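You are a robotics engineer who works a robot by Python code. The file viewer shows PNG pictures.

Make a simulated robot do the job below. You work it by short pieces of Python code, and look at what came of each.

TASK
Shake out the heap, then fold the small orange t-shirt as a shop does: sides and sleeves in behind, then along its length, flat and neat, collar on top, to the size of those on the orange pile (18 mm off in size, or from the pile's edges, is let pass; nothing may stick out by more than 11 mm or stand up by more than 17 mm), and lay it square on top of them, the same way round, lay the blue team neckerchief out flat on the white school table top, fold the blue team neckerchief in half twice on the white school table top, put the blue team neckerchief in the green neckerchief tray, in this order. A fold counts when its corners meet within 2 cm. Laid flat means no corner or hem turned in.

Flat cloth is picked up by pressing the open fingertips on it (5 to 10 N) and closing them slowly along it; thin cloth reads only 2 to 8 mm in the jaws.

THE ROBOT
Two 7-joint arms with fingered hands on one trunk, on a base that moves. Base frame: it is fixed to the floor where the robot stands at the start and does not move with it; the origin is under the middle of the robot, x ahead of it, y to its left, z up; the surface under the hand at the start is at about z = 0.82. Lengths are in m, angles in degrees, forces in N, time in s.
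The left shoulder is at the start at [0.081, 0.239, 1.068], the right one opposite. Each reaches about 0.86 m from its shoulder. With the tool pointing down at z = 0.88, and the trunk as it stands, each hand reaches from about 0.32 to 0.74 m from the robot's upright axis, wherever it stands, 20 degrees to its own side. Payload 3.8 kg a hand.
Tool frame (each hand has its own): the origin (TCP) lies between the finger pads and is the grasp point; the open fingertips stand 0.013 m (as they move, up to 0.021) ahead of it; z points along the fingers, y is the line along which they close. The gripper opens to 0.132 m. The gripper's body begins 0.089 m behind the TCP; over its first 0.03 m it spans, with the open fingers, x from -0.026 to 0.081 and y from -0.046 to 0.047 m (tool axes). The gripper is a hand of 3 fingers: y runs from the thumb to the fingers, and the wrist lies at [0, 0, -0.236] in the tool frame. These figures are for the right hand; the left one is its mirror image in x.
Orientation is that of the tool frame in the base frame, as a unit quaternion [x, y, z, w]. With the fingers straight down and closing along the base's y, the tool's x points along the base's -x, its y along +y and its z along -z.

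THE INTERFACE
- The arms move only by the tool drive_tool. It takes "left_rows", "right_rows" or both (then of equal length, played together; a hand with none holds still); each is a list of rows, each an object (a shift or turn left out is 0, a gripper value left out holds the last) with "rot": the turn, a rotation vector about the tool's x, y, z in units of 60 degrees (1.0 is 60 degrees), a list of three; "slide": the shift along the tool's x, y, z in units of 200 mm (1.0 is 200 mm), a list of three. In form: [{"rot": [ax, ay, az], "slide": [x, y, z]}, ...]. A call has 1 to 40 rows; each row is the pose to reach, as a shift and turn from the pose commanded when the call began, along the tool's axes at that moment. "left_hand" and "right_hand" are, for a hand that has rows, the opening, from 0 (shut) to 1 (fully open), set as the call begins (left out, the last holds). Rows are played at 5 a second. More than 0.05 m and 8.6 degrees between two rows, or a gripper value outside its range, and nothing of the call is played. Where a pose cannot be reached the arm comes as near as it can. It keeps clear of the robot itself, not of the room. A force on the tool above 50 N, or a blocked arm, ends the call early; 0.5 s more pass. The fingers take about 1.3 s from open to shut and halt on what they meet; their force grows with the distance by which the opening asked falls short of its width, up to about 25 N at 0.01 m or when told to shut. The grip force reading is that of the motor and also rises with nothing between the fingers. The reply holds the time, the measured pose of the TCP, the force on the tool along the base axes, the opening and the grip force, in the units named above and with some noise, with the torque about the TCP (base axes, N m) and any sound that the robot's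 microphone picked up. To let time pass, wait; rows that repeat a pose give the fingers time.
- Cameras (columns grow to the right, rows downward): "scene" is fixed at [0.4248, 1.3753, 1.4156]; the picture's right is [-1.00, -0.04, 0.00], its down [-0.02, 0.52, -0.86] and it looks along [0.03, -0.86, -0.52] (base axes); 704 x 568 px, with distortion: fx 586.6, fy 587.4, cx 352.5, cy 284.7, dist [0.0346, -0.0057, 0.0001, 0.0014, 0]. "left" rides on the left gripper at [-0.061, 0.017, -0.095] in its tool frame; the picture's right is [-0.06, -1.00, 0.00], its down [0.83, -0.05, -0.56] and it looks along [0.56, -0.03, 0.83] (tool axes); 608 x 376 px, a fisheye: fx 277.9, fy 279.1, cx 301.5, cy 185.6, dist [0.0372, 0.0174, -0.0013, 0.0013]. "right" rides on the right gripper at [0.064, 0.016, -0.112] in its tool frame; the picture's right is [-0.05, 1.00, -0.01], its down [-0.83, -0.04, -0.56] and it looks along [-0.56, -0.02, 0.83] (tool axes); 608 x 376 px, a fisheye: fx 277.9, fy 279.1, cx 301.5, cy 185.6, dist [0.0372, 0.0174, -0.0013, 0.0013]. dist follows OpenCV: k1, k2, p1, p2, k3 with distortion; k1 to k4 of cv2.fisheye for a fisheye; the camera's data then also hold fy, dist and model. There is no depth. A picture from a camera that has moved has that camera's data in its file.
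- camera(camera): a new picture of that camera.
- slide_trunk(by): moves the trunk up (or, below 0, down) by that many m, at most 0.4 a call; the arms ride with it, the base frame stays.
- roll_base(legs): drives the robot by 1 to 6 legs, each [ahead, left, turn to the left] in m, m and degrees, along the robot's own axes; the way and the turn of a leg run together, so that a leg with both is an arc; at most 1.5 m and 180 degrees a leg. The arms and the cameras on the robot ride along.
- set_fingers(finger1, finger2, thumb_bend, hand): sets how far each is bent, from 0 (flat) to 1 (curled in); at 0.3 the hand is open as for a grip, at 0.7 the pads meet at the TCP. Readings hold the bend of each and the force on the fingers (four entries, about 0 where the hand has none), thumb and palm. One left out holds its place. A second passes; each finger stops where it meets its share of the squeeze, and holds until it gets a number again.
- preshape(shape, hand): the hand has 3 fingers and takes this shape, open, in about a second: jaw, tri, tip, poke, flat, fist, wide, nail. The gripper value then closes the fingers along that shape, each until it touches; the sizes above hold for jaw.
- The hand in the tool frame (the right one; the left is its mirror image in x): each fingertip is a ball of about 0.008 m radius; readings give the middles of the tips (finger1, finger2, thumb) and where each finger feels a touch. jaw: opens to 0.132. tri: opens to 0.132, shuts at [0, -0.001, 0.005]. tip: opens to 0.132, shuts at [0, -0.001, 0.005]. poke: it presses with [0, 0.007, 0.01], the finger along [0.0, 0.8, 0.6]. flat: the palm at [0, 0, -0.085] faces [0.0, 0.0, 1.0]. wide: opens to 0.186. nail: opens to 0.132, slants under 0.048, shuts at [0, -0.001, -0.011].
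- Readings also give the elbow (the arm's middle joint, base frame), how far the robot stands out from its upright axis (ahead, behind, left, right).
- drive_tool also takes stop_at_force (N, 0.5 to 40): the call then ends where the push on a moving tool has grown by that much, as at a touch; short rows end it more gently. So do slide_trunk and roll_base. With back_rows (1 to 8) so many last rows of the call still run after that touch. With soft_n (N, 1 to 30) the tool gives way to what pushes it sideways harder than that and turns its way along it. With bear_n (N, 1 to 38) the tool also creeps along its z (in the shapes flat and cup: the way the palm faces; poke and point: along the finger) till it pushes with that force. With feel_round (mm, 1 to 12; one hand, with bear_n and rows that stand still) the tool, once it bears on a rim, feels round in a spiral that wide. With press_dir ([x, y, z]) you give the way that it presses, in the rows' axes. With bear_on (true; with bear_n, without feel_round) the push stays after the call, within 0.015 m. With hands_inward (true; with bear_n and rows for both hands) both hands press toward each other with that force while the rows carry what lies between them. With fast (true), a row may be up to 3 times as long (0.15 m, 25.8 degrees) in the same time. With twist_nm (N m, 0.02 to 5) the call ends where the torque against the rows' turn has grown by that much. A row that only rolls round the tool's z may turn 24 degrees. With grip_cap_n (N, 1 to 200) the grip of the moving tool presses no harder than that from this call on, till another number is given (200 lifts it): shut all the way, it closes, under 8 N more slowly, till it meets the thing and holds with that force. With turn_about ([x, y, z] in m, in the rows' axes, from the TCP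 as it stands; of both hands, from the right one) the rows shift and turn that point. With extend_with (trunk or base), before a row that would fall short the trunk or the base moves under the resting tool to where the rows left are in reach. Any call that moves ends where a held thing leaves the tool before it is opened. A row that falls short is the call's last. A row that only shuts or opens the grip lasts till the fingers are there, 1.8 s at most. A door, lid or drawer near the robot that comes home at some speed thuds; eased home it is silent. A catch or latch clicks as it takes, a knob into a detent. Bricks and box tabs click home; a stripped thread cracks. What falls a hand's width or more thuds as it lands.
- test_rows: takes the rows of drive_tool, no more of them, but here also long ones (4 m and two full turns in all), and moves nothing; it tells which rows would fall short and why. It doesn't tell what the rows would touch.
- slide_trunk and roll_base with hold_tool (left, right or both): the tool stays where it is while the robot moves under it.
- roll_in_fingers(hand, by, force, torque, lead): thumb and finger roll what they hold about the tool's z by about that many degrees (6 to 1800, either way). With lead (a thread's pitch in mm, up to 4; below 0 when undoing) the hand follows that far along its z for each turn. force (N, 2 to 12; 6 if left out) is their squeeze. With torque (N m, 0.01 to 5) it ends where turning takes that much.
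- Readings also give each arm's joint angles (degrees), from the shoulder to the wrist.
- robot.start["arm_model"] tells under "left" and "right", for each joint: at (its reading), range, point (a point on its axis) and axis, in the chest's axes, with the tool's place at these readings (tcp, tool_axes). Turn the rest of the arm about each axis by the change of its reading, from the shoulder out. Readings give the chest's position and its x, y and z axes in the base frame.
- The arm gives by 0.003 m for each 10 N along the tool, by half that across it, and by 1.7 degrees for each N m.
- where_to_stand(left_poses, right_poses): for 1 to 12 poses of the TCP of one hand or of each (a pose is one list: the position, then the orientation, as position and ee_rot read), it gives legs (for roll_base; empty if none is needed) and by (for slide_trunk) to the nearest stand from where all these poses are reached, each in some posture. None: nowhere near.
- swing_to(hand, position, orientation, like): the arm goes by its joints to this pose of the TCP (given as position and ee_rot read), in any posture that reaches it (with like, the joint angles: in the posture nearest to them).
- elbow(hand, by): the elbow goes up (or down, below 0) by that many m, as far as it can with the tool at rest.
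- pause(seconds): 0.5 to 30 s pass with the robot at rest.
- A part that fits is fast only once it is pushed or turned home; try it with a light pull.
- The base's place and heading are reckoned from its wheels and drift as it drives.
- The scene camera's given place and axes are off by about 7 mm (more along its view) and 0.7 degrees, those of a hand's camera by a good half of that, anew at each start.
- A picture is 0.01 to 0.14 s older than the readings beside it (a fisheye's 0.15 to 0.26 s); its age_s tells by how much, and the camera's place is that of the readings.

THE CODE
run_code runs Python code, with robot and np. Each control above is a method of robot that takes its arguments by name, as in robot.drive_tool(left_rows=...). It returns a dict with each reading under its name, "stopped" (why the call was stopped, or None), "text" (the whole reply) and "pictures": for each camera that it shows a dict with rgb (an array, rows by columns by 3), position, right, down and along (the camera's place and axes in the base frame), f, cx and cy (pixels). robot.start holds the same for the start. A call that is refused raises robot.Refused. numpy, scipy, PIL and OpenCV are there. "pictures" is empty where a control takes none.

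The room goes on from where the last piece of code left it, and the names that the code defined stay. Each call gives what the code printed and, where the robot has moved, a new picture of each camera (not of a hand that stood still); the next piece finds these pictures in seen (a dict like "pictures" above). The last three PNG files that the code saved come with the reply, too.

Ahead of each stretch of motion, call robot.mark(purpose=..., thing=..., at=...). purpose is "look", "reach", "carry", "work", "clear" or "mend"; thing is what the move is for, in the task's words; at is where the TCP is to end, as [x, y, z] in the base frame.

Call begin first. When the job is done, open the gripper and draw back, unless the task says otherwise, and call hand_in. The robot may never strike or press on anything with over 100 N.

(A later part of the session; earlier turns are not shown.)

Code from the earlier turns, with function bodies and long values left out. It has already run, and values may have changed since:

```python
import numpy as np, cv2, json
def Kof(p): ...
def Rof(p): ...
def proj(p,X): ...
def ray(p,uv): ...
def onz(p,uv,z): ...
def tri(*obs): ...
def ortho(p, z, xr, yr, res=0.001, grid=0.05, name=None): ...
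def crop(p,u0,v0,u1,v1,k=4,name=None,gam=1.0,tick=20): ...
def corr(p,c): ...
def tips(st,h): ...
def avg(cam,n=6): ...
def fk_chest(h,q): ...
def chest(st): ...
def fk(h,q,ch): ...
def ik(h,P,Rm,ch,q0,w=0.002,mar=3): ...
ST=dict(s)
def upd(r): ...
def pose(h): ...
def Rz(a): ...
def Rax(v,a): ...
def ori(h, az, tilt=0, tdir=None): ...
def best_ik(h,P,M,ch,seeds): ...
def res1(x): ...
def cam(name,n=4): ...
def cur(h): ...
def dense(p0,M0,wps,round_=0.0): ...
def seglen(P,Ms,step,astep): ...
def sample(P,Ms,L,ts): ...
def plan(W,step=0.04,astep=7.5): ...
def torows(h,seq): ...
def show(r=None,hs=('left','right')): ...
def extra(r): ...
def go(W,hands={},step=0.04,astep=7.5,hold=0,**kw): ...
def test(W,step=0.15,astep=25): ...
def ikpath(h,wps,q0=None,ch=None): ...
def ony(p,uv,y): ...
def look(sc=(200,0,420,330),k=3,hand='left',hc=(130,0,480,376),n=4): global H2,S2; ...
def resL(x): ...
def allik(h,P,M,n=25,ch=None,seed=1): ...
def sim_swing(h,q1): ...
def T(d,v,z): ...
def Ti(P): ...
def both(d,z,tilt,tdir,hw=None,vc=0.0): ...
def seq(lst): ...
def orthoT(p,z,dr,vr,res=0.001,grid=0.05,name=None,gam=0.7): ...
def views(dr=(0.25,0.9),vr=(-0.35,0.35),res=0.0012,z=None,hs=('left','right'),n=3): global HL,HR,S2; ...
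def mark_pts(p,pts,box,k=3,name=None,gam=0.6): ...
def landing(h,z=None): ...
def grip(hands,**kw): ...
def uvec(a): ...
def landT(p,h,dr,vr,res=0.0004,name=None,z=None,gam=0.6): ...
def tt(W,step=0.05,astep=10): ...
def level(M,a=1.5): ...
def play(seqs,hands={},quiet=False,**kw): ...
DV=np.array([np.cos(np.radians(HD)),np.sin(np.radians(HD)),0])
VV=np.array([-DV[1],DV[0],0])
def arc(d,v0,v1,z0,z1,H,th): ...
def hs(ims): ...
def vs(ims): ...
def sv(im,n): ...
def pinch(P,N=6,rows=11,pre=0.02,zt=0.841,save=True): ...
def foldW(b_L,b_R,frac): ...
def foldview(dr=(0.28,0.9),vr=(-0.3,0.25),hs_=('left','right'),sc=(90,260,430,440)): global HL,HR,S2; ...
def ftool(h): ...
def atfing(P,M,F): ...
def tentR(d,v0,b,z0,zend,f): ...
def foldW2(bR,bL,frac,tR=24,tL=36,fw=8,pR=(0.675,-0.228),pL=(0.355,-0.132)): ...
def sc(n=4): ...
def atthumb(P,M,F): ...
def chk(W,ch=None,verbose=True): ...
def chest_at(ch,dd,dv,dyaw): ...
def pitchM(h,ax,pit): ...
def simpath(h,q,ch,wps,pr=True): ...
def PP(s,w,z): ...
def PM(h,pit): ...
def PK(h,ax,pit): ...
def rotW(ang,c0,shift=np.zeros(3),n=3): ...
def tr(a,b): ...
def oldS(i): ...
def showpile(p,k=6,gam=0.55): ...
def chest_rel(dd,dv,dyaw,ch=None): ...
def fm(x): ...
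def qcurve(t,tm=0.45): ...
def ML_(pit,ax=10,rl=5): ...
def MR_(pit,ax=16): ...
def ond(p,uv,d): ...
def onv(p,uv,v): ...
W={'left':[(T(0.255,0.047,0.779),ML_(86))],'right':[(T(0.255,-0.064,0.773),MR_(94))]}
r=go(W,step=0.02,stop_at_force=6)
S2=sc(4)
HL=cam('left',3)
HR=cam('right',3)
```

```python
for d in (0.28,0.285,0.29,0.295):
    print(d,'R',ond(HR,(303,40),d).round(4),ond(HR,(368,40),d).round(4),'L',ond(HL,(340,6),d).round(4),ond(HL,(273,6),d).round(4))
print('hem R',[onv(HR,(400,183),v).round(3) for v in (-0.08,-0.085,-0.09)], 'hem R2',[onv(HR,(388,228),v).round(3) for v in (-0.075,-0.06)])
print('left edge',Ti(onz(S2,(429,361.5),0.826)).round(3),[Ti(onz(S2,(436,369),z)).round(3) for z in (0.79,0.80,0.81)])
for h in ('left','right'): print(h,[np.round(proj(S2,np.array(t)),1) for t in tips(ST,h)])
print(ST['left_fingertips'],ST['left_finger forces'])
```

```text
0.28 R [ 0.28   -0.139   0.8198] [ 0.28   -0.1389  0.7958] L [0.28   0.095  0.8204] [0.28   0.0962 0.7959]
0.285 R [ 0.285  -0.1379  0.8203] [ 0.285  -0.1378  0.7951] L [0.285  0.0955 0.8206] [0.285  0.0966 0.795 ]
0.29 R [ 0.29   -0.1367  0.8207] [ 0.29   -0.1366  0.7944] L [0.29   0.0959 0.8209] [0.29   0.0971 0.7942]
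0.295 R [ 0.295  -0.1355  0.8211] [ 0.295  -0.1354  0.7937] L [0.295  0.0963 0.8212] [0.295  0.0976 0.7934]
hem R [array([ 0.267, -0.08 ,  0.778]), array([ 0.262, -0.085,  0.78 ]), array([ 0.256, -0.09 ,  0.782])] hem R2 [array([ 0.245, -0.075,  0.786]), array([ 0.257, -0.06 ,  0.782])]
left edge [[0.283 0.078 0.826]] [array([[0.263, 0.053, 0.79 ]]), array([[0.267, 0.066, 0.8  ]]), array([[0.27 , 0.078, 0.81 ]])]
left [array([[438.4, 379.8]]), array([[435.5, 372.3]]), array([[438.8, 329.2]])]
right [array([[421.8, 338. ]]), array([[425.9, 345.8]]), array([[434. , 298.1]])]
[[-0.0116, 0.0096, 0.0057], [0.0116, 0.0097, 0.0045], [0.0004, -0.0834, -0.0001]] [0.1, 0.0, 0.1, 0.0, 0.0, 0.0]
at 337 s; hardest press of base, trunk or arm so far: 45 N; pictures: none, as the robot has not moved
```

```python
for d in (0.29,0.30,0.31,0.32): print(d,ond(HR,(409,40),d).round(4),'before',round(0.7815+(d-0.279)*(0.776-0.7815)/0.021,4))
FL=ftool('left');FR=ftool('right')
def atf(h,d,v,z,M):
    F=FL if h=='left' else FR
    return (T(d,v,z)-M@((F[0]+F[1])/2),M)
W={'left':[atf('left',0.268,0.042,0.773,ML_(86)),atf('left',0.276,0.040,0.778,ML_(87)),atf('left',0.277,0.040,0.780,ML_(87))],
   'right':[atf('right',0.271,-0.063,0.768,MR_(95)),atf('right',0.2715,-0.063,0.79,MR_(96)),atf('right',0.270,-0.063,0.812,MR_(95))]}
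print(tt(W))
robot.mark(purpose='reach',thing='small orange t-shirt',at=[float(x) for x in W['right'][-1][0]])
r=go(W,step=0.008,stop_at_force=5)
S2=sc(4);HL=cam('left',3);HR=cam('right',3)
sv(vs([crop(HL,0,0,608,376,2,None,0.5,50),crop(HR,0,0,608,376,2,None,0.5,50)]),'b.png');crop(S2,400,280,520,400,8,'c.png',0.6,10)
for h in ('left','right'): print(h,Ti(pose(h)[0]).round(3),[Ti(t).round(3) for t in tips(ST,h)],ST[h+'_finger forces'])
```

```text
0.29 [ 0.29   -0.1375  0.7774] before 0.7786
0.3 [ 0.3    -0.1352  0.7745] before 0.776
0.31 [ 0.31   -0.133   0.7716] before 0.7734
0.32 [ 0.32   -0.1307  0.7687] before 0.7708
['every row is in reach']
  > left joints allow a turn about the tool's z of: [330.0, -20.0]
  > right joints allow a turn about the tool's z of: [330.0, -150.0]
  > hardest press of base, trunk or arm so far: 45 N
  > stops so far: 1
left [0.3188 0.5643 0.7895] z [ 0.98  0.17 -0.05] y [-0.06  0.08 -1.  ] w 0.0792 gf 0.0 F [-0.1, 0.3, -0.3] q [123.1, 14.2, -141.0, 96.4, -163.6, 95.9, 153.3]
right [0.3233 0.4608 0.8209] z [0.96 0.28 0.09] y [ 0.09  0.03 -1.  ] w 0.0825 gf 0.0 F [0.4, 0.2, -0.5] q [88.0, 43.4, -97.5, 104.3, -38.4, -85.5, -62.0]
left [0.273 0.039 0.789] [array([0.277, 0.052, 0.781]), array([0.277, 0.029, 0.779]), array([0.277, 0.032, 0.872])] [0.1, 0.0, 0.1, 0.0, 0.0, 0.0]
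right [ 0.265 -0.064  0.821] [array([ 0.272, -0.076,  0.812]), array([ 0.269, -0.05 ,  0.812]), array([ 0.255, -0.066,  0.907])] [0.0, 0.1, 0.0, 0.1, 0.0, 0.1]
at 340 s; hardest press of base, trunk or arm so far: 45 N; pictures: scene, right, left, b.png, c.png
```

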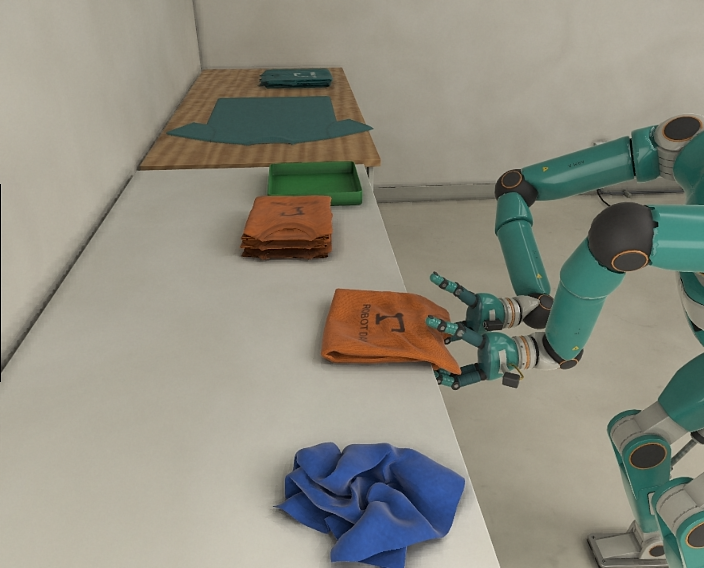

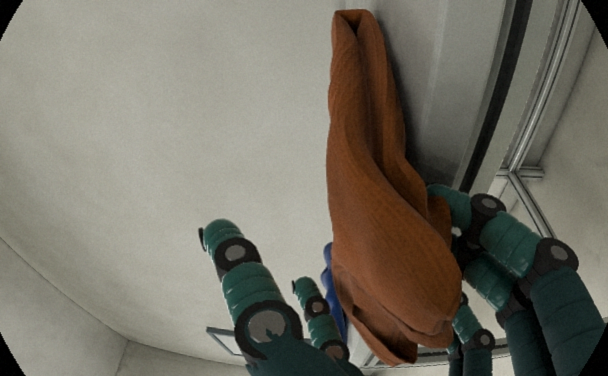

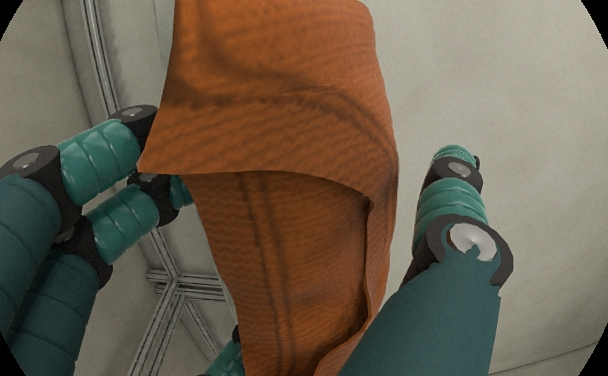

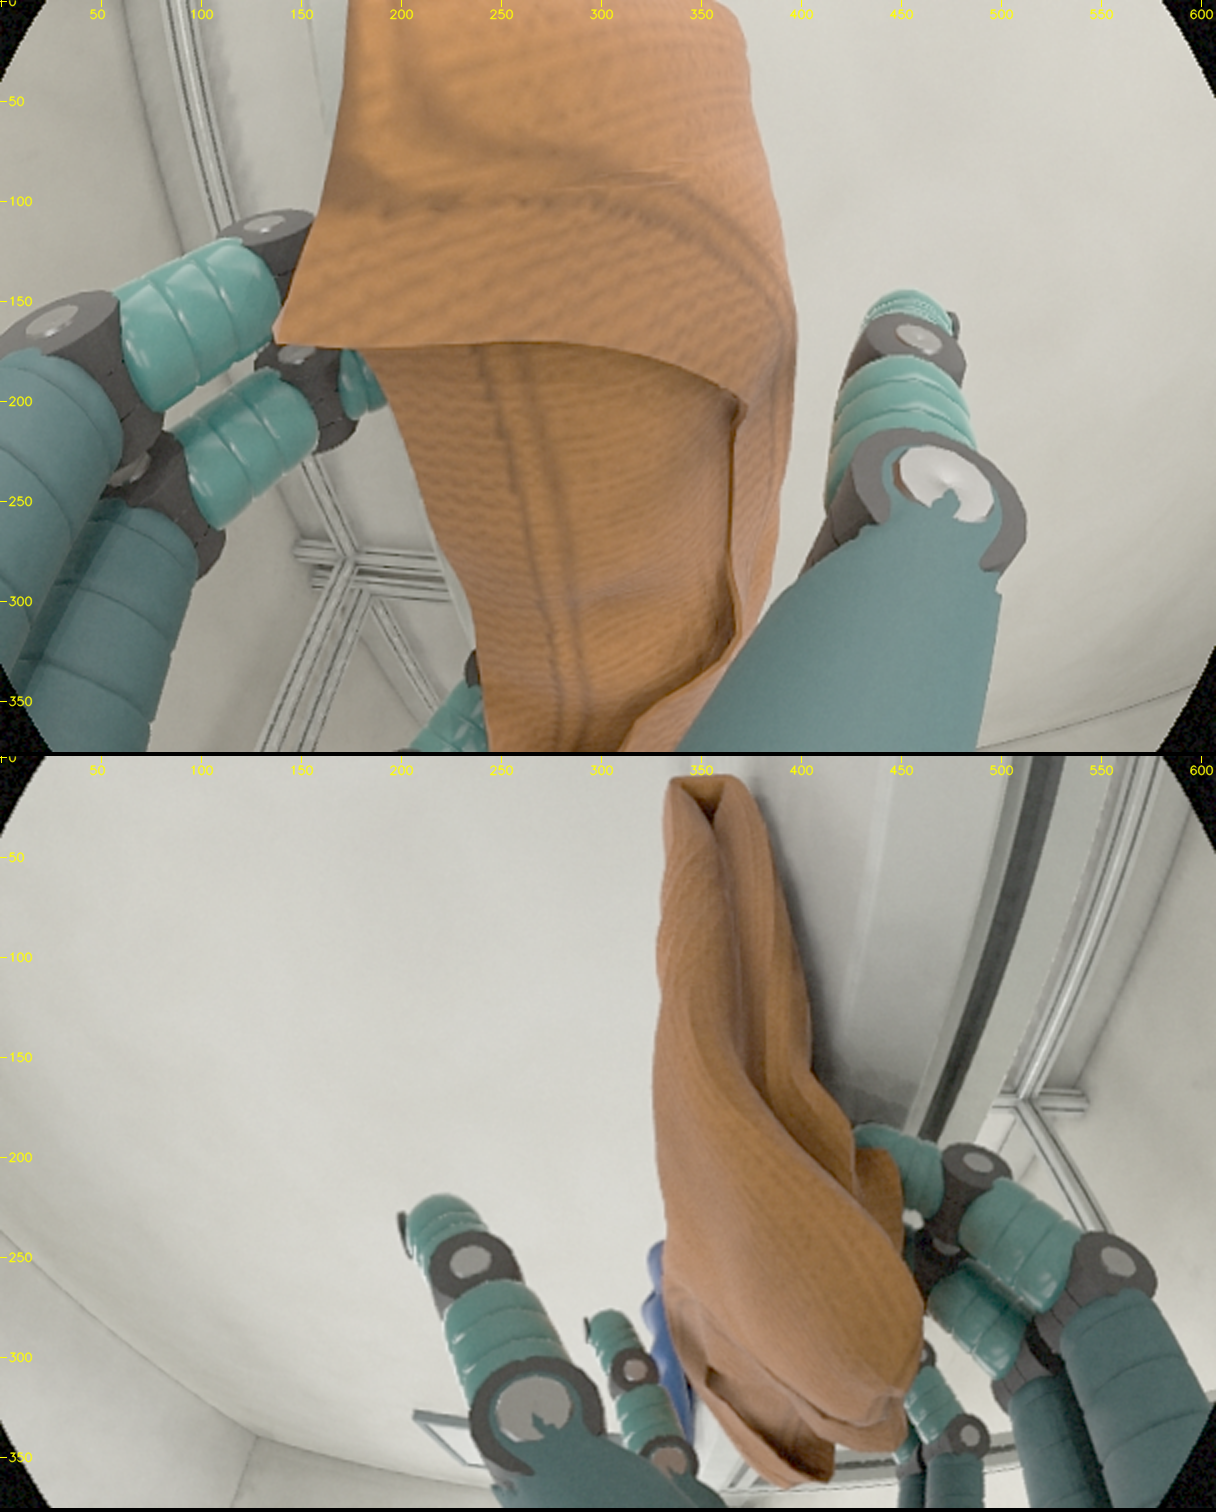

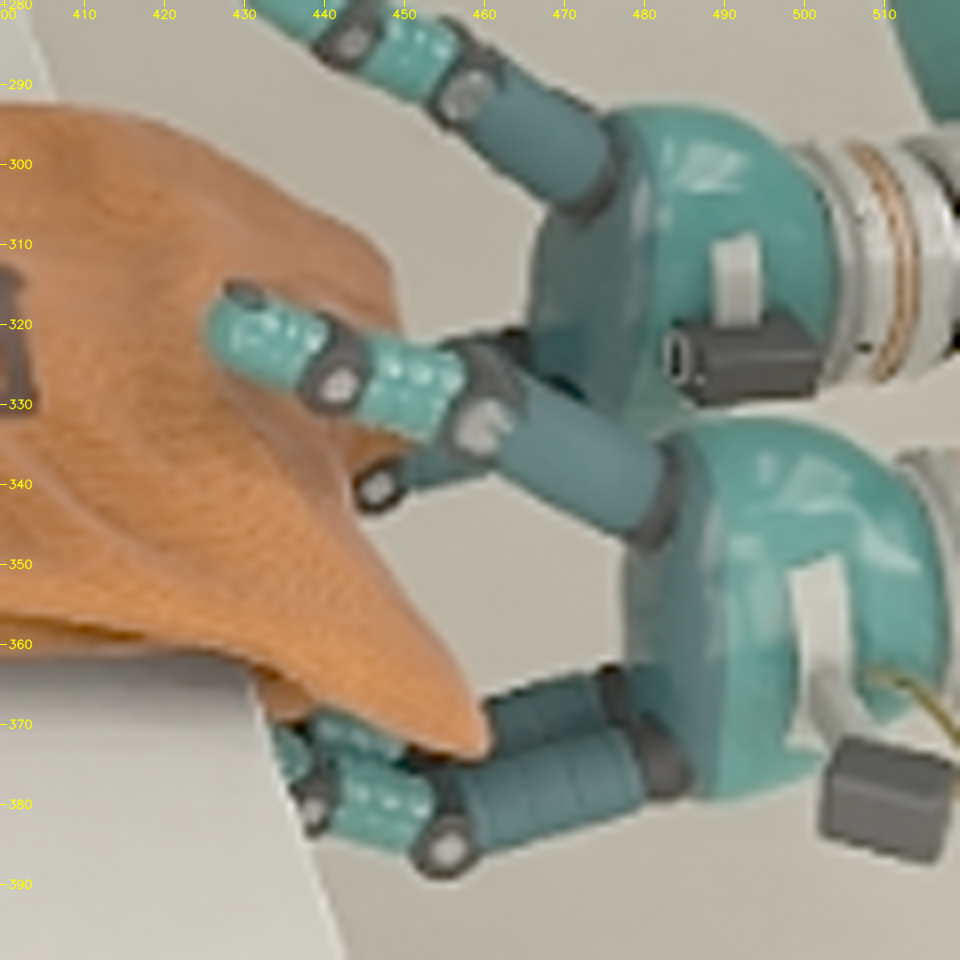

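```python
HR=cam('right',6)
crop(HR,370,120,520,300,7,'a.png',0.45,10)
for uv in [(403,158),(427,185),(428,198),(446,196),(452,225),(436,215),(460,285)]:
    print(uv,[onv(HR,uv,v).round(3) for v in (-0.095,-0.085)])
for t in tips(ST,'right'): print(np.round(proj(HR,np.array(t)),1))
```

```text
(403, 158) [array([ 0.274, -0.095,  0.828]), array([ 0.287, -0.085,  0.823])]
(427, 185) [array([ 0.258, -0.095,  0.821]), array([ 0.269, -0.085,  0.816])]
(428, 198) [array([ 0.252, -0.095,  0.823]), array([ 0.262, -0.085,  0.818])]
(446, 196) [array([ 0.253, -0.095,  0.816]), array([ 0.263, -0.085,  0.809])]
(452, 225) [array([ 0.24 , -0.095,  0.817]), array([ 0.248, -0.085,  0.811])]
(436, 215) [array([ 0.244, -0.095,  0.822]), array([ 0.253, -0.085,  0.817])]
(460, 285) [array([ 0.219, -0.095,  0.82 ]), array([ 0.224, -0.085,  0.815])]
[[429.6 196.9]]
[[418.5 236.6]]
[[216.2 234.1]]
at 340 s; hardest press of base, trunk or arm so far: 45 N; pictures: a.png
```

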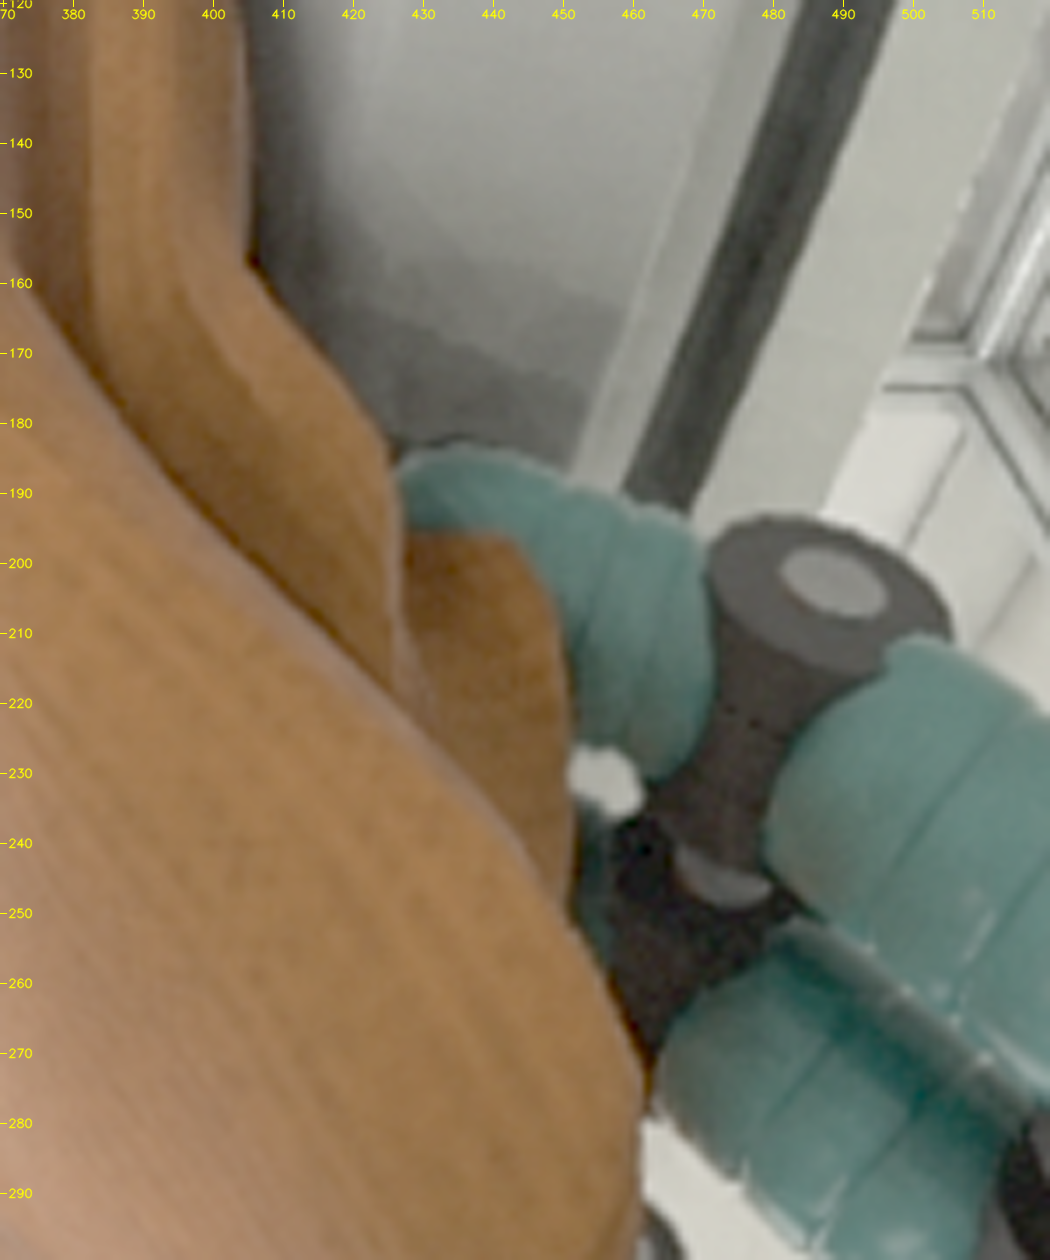

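```python
W={'left':[atf('left',0.2745,0.040,0.789,ML_(87)),atf('left',0.273,0.040,0.80,ML_(88)),atf('left',0.272,0.040,0.816,ML_(88))],
   'right':[atf('right',0.270,-0.063,0.814,MR_(95)),atf('right',0.270,-0.063,0.816,MR_(94)),atf('right',0.270,-0.063,0.818,MR_(94))]}
print(tt(W))
robot.mark(purpose='reach',thing='small orange t-shirt',at=[float(x) for x in W['left'][-1][0]])
r=go(W,step=0.008,stop_at_force=5)
S2=sc(4);HL=cam('left',3);HR=cam('right',3)
sv(vs([crop(HL,0,0,608,376,2,None,0.5,50),crop(HR,0,0,608,376,2,None,0.5,50)]),'b.png');crop(S2,400,280,520,400,8,'c.png',0.6,10)
for h in ('left','right'): print(h,Ti(pose(h)[0]).round(3),[Ti(t).round(3) for t in tips(ST,h)],ST[h+'_finger forces'])
```

```text
['every row is in reach']
  > left joints allow a turn about the tool's z of: [330.0, -20.0]
  > right joints allow a turn about the tool's z of: [330.0, -150.0]
  > hardest press of base, trunk or arm so far: 45 N
  > stops so far: 1
  > stopped in row 4 (left hand): the force on the tool changed by as much as was asked; the commanded pose now lies on the row's line, as far along as the tool got
STOPPED: stopped in row 4 (left hand): the force on the tool changed by as much as was asked; the commanded pose now lies on the row's line, as far along as the tool got
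left [0.3137 0.5633 0.8043] z [ 0.98  0.17 -0.05] y [-0.07  0.08 -0.99] w 0.0815 gf 3.2 F [-0.8, -0.5, -6.9] q [125.2, 15.4, -140.1, 99.8, -163.4, 96.9, 152.6]
right [0.3235 0.4618 0.8247] z [0.96 0.28 0.07] y [ 0.07  0.03 -1.  ] w 0.0825 gf 0.1 F [0.4, 0.2, 0.1] q [88.5, 43.9, -96.9, 105.6, -37.0, -85.1, -62.7]
left [0.268 0.039 0.804] [array([0.273, 0.053, 0.793]), array([0.269, 0.027, 0.802]), array([0.272, 0.032, 0.888])] [7.7, 0.0, 0.0, 0.0, 0.0, 0.0]
right [ 0.265 -0.063  0.825] [array([ 0.272, -0.075,  0.816]), array([ 0.269, -0.049,  0.816]), array([ 0.257, -0.065,  0.911])] [0.0, 0.0, 0.0, 0.0, 0.1, 0.0]
at 342 s; hardest press of base, trunk or arm so far: 45 N; pictures: scene, right, left, b.png, c.png
```

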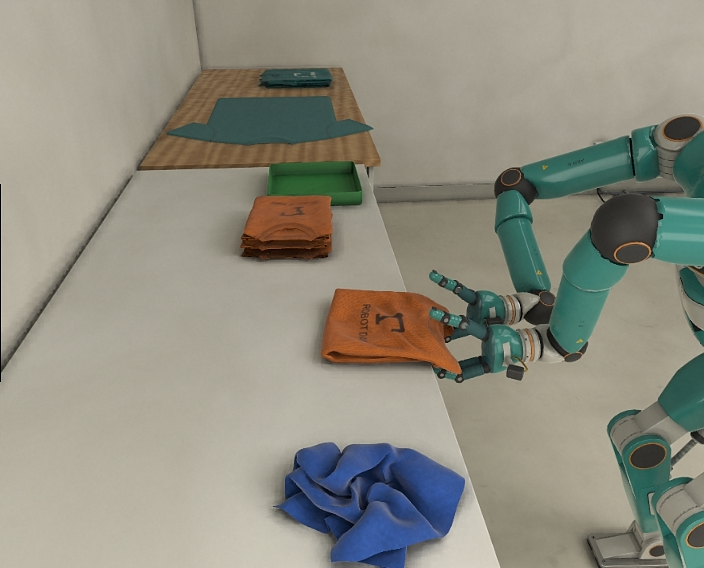

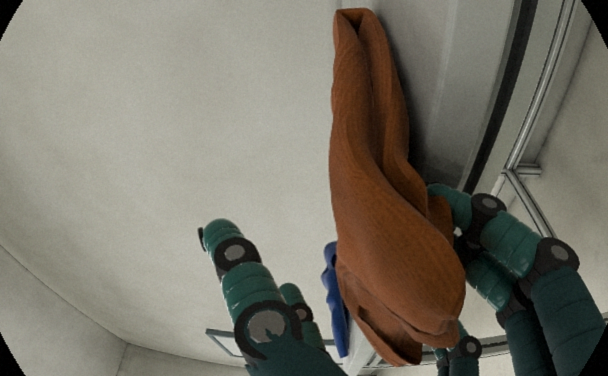

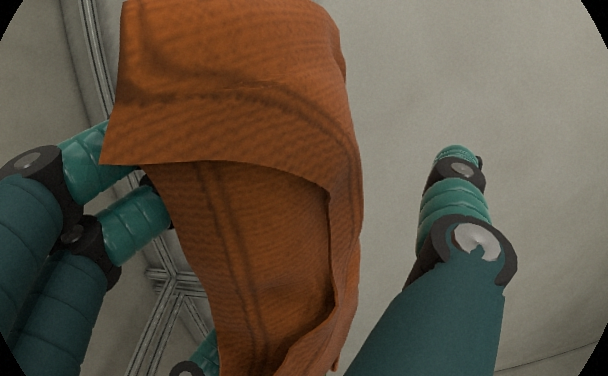

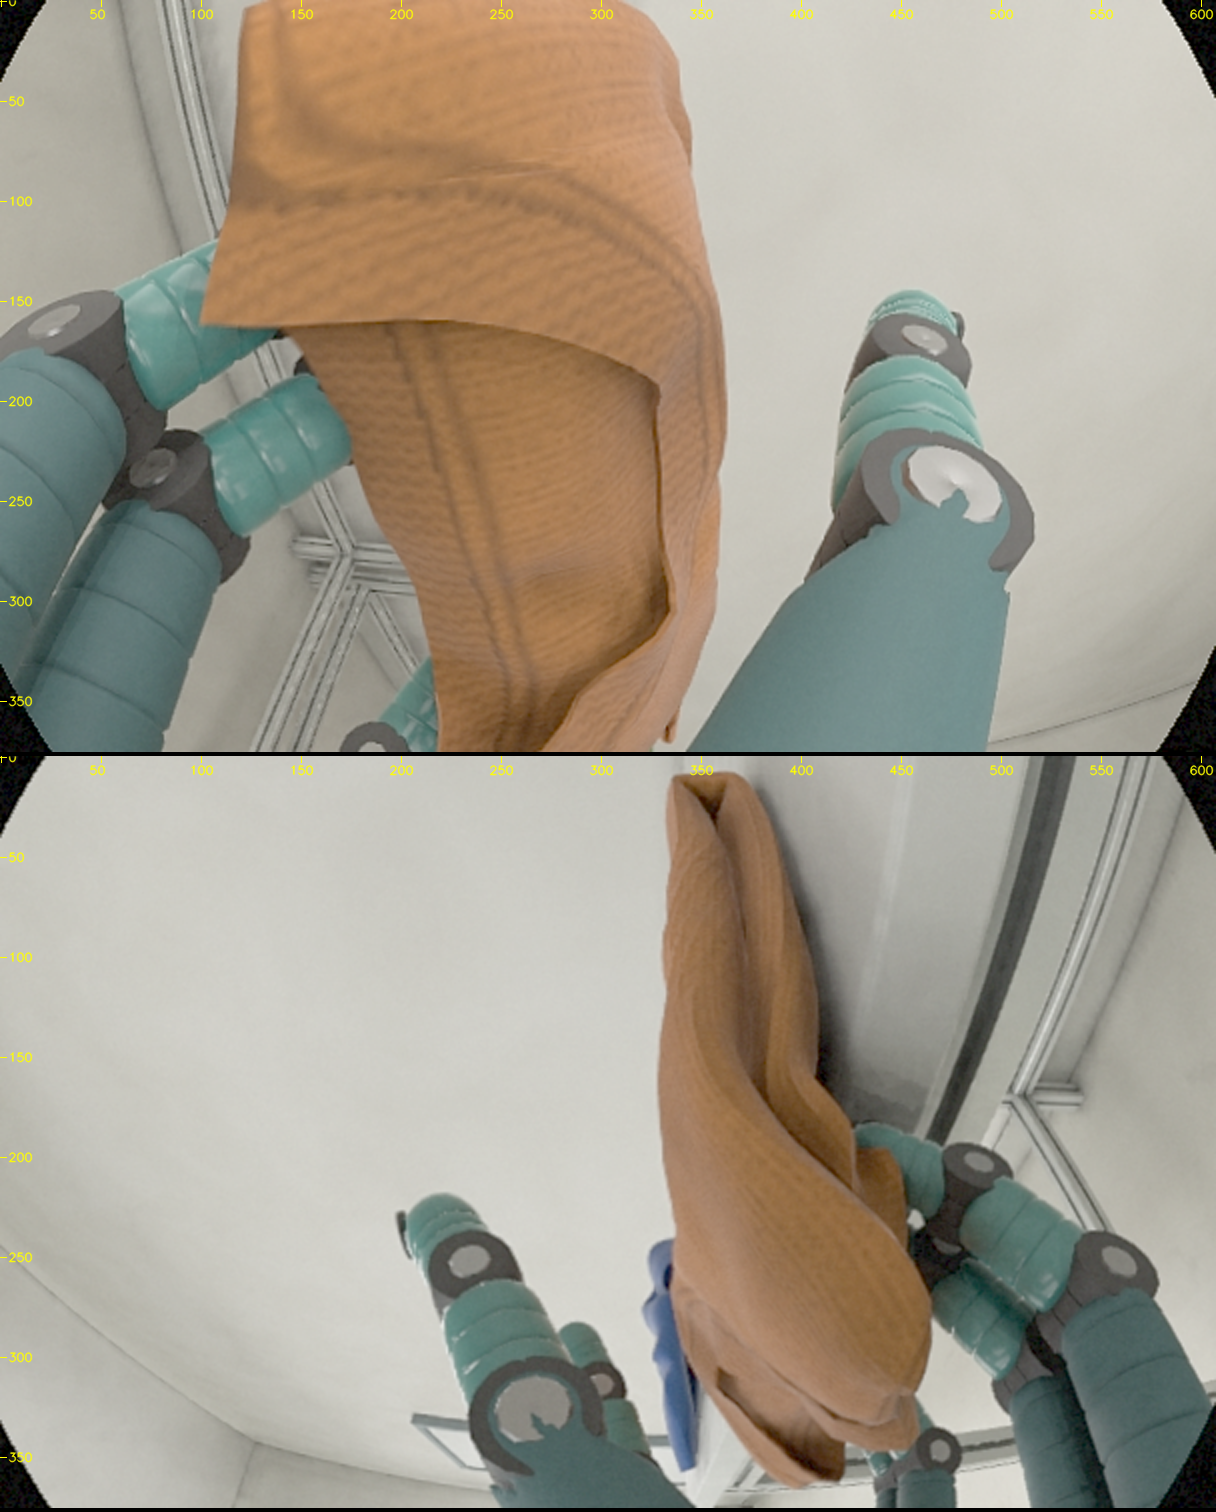

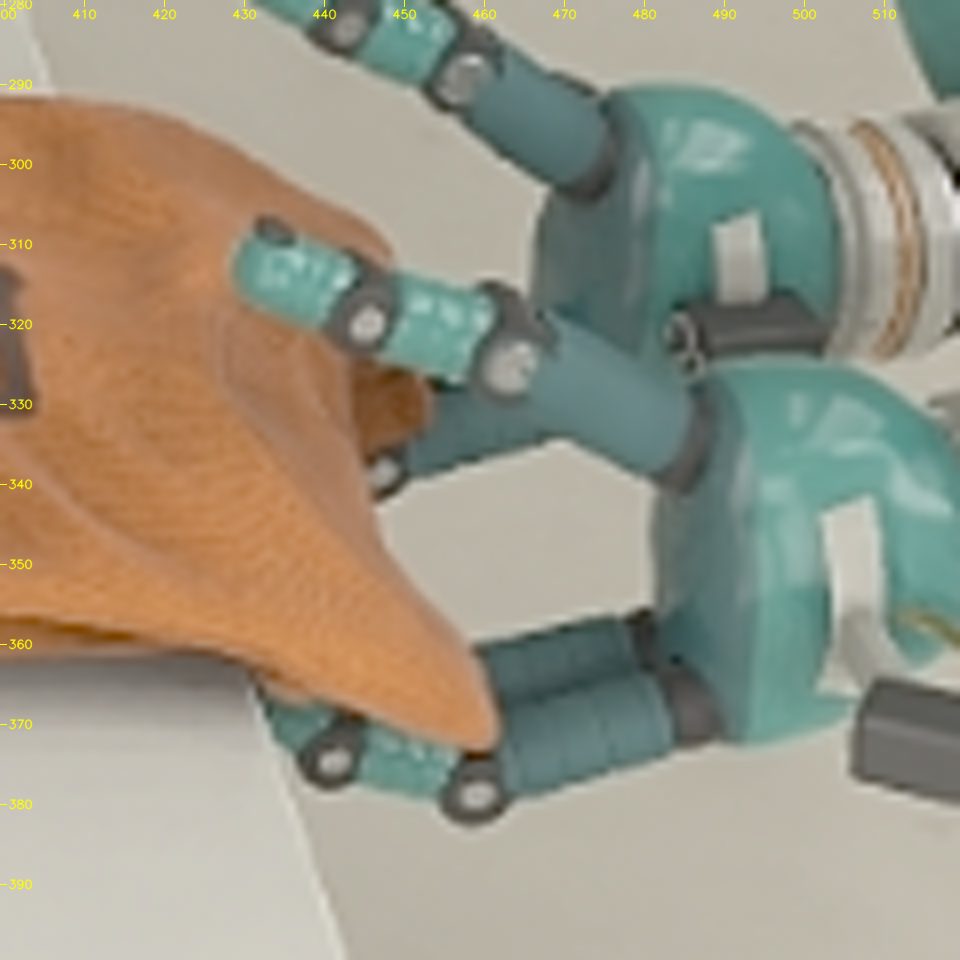

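```python
p,M=pose('left')
W={'left':[(p-0.006*DV-[0,0,0.001],M),atf('left',0.2675,0.040,0.805,ML_(88)),atf('left',0.268,0.040,0.818,ML_(88))]}
print(tt(W))
r=go(W,step=0.005,stop_at_force=9)
S2=sc(4);HL=cam('left',3);HR=cam('right',3)
sv(vs([crop(HL,0,0,608,376,2,None,0.5,50),crop(HR,0,0,608,376,2,None,0.5,50)]),'b.png');crop(S2,400,280,520,400,8,'c.png',0.6,10)
for h in ('left','right'): print(h,Ti(pose(h)[0]).round(3),[Ti(t).round(3) for t in tips(ST,h)],ST[h+'_finger forces'])
```

```text
['every row is in reach']
  > left joints allow a turn about the tool's z of: [330.0, -20.0]
  > hardest press of base, trunk or arm so far: 45 N
  > stops so far: 1
left [0.3098 0.5628 0.8302] z [ 0.99  0.17 -0.02] y [-0.04  0.08 -1.  ] w 0.0685 gf 0.1 F [0.0, 0.4, -0.4] q [127.7, 16.9, -139.2, 103.2, -163.3, 99.0, 152.1]
left [0.264 0.039 0.83 ] [array([0.264, 0.051, 0.833]), array([0.269, 0.028, 0.819]), array([0.265, 0.032, 0.914])] [0.1, 0.1, 0.0, 0.1, 0.0, 0.0]
right [ 0.265 -0.064  0.825] [array([ 0.272, -0.076,  0.816]), array([ 0.269, -0.051,  0.815]), array([ 0.257, -0.066,  0.911])] [0.1, 0.0, 0.0, 0.0, 0.0, 0.0]
at 344 s; hardest press of base, trunk or arm so far: 45 N; pictures: scene, left, b.png, c.png
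```

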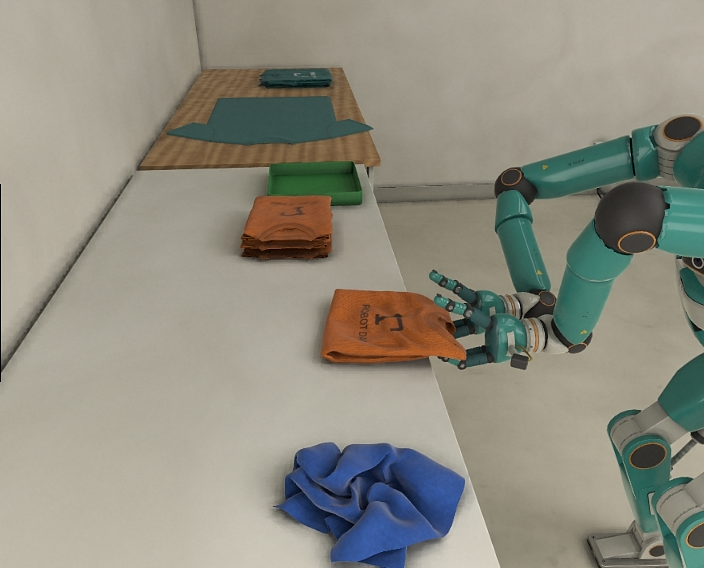

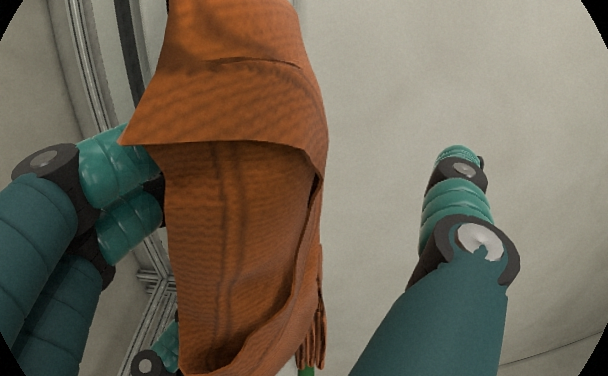

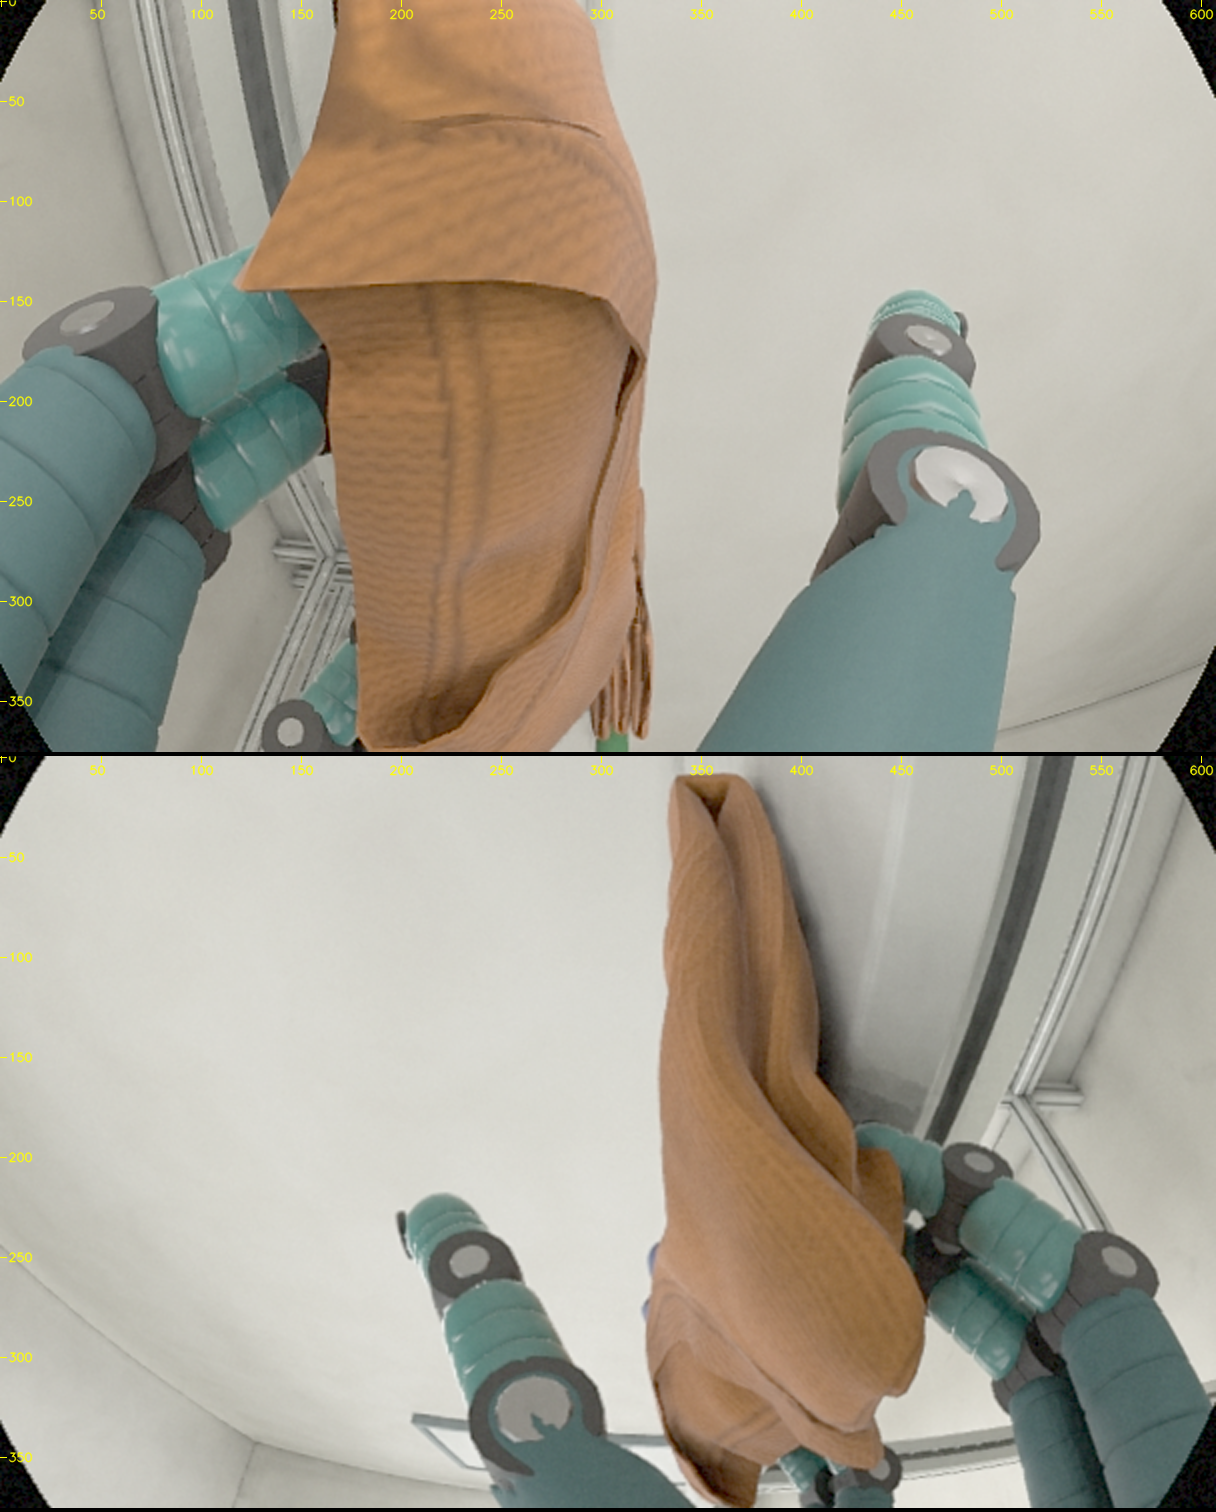

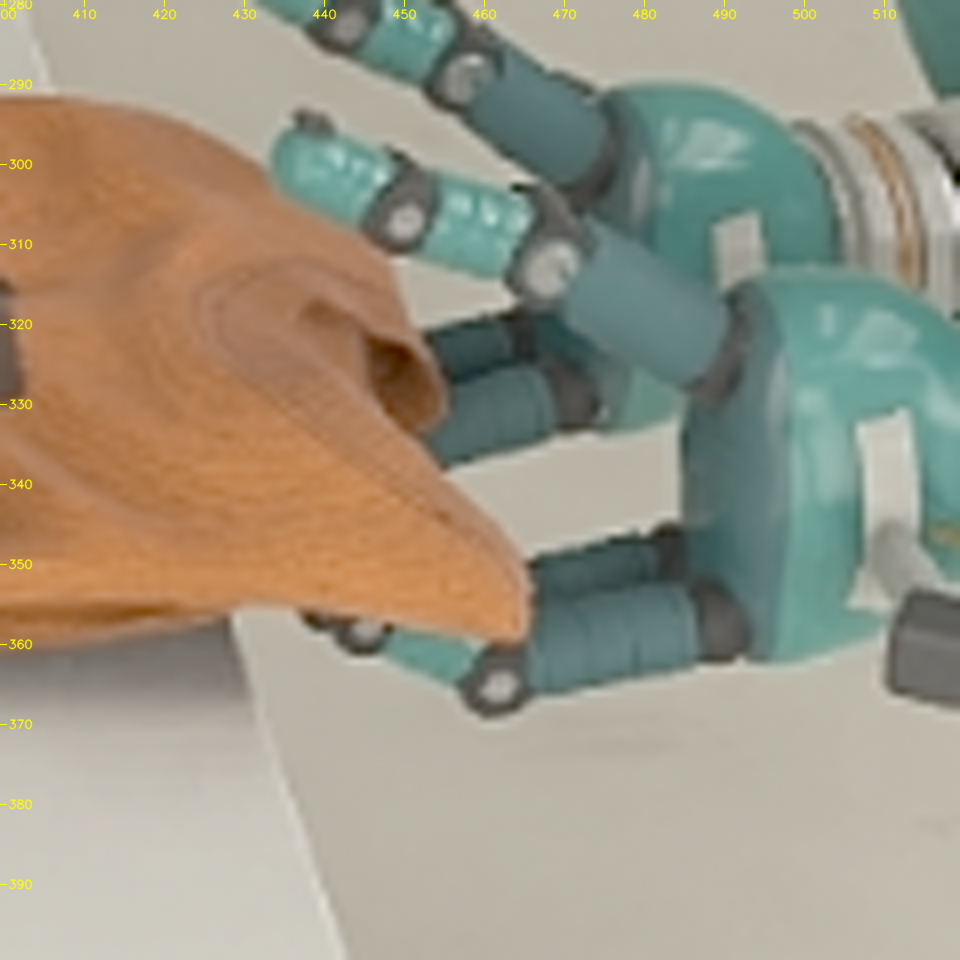

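```python
r=upd(robot.set_fingers(finger1=0.70,finger2=0.70,thumb_bend=0.74,hand='left'))
r=upd(robot.set_fingers(finger1=0.70,finger2=0.70,thumb_bend=0.74,hand='right'))
print(ST['left_bend'],ST['right_bend'],ST['left_finger forces'],ST['right_finger forces'])
HL=cam('left',2);HR=cam('right',2)
r=upd(robot.camera(camera='scene'));print(ST['left_bend'],ST['right_bend'],ST['left_finger forces'],ST['right_finger forces'],ST['left_gripper_width'],ST['right_gripper_width'])
sv(vs([crop(HL,0,0,608,376,2,None,0.5,50),crop(HR,0,0,608,376,2,None,0.5,50)]),'b.png')
```

```text
[0.68, 0.68, 0.69] [0.69, 0.69, 0.7] [0.0, 0.0, 0.0, 0.0, 0.1, 0.1] [0.0, 0.0, 0.0, 0.0, 0.0, 0.0]
[0.68, 0.68, 0.69] [0.69, 0.69, 0.7] [0.0, 0.0, 0.0, 0.0, 0.1, 0.1] [0.0, 0.0, 0.0, 0.0, 0.0, 0.0] 0.0097 0.0105
at 347 s; hardest press of base, trunk or arm so far: 45 N; pictures: scene, right, left, b.png
```

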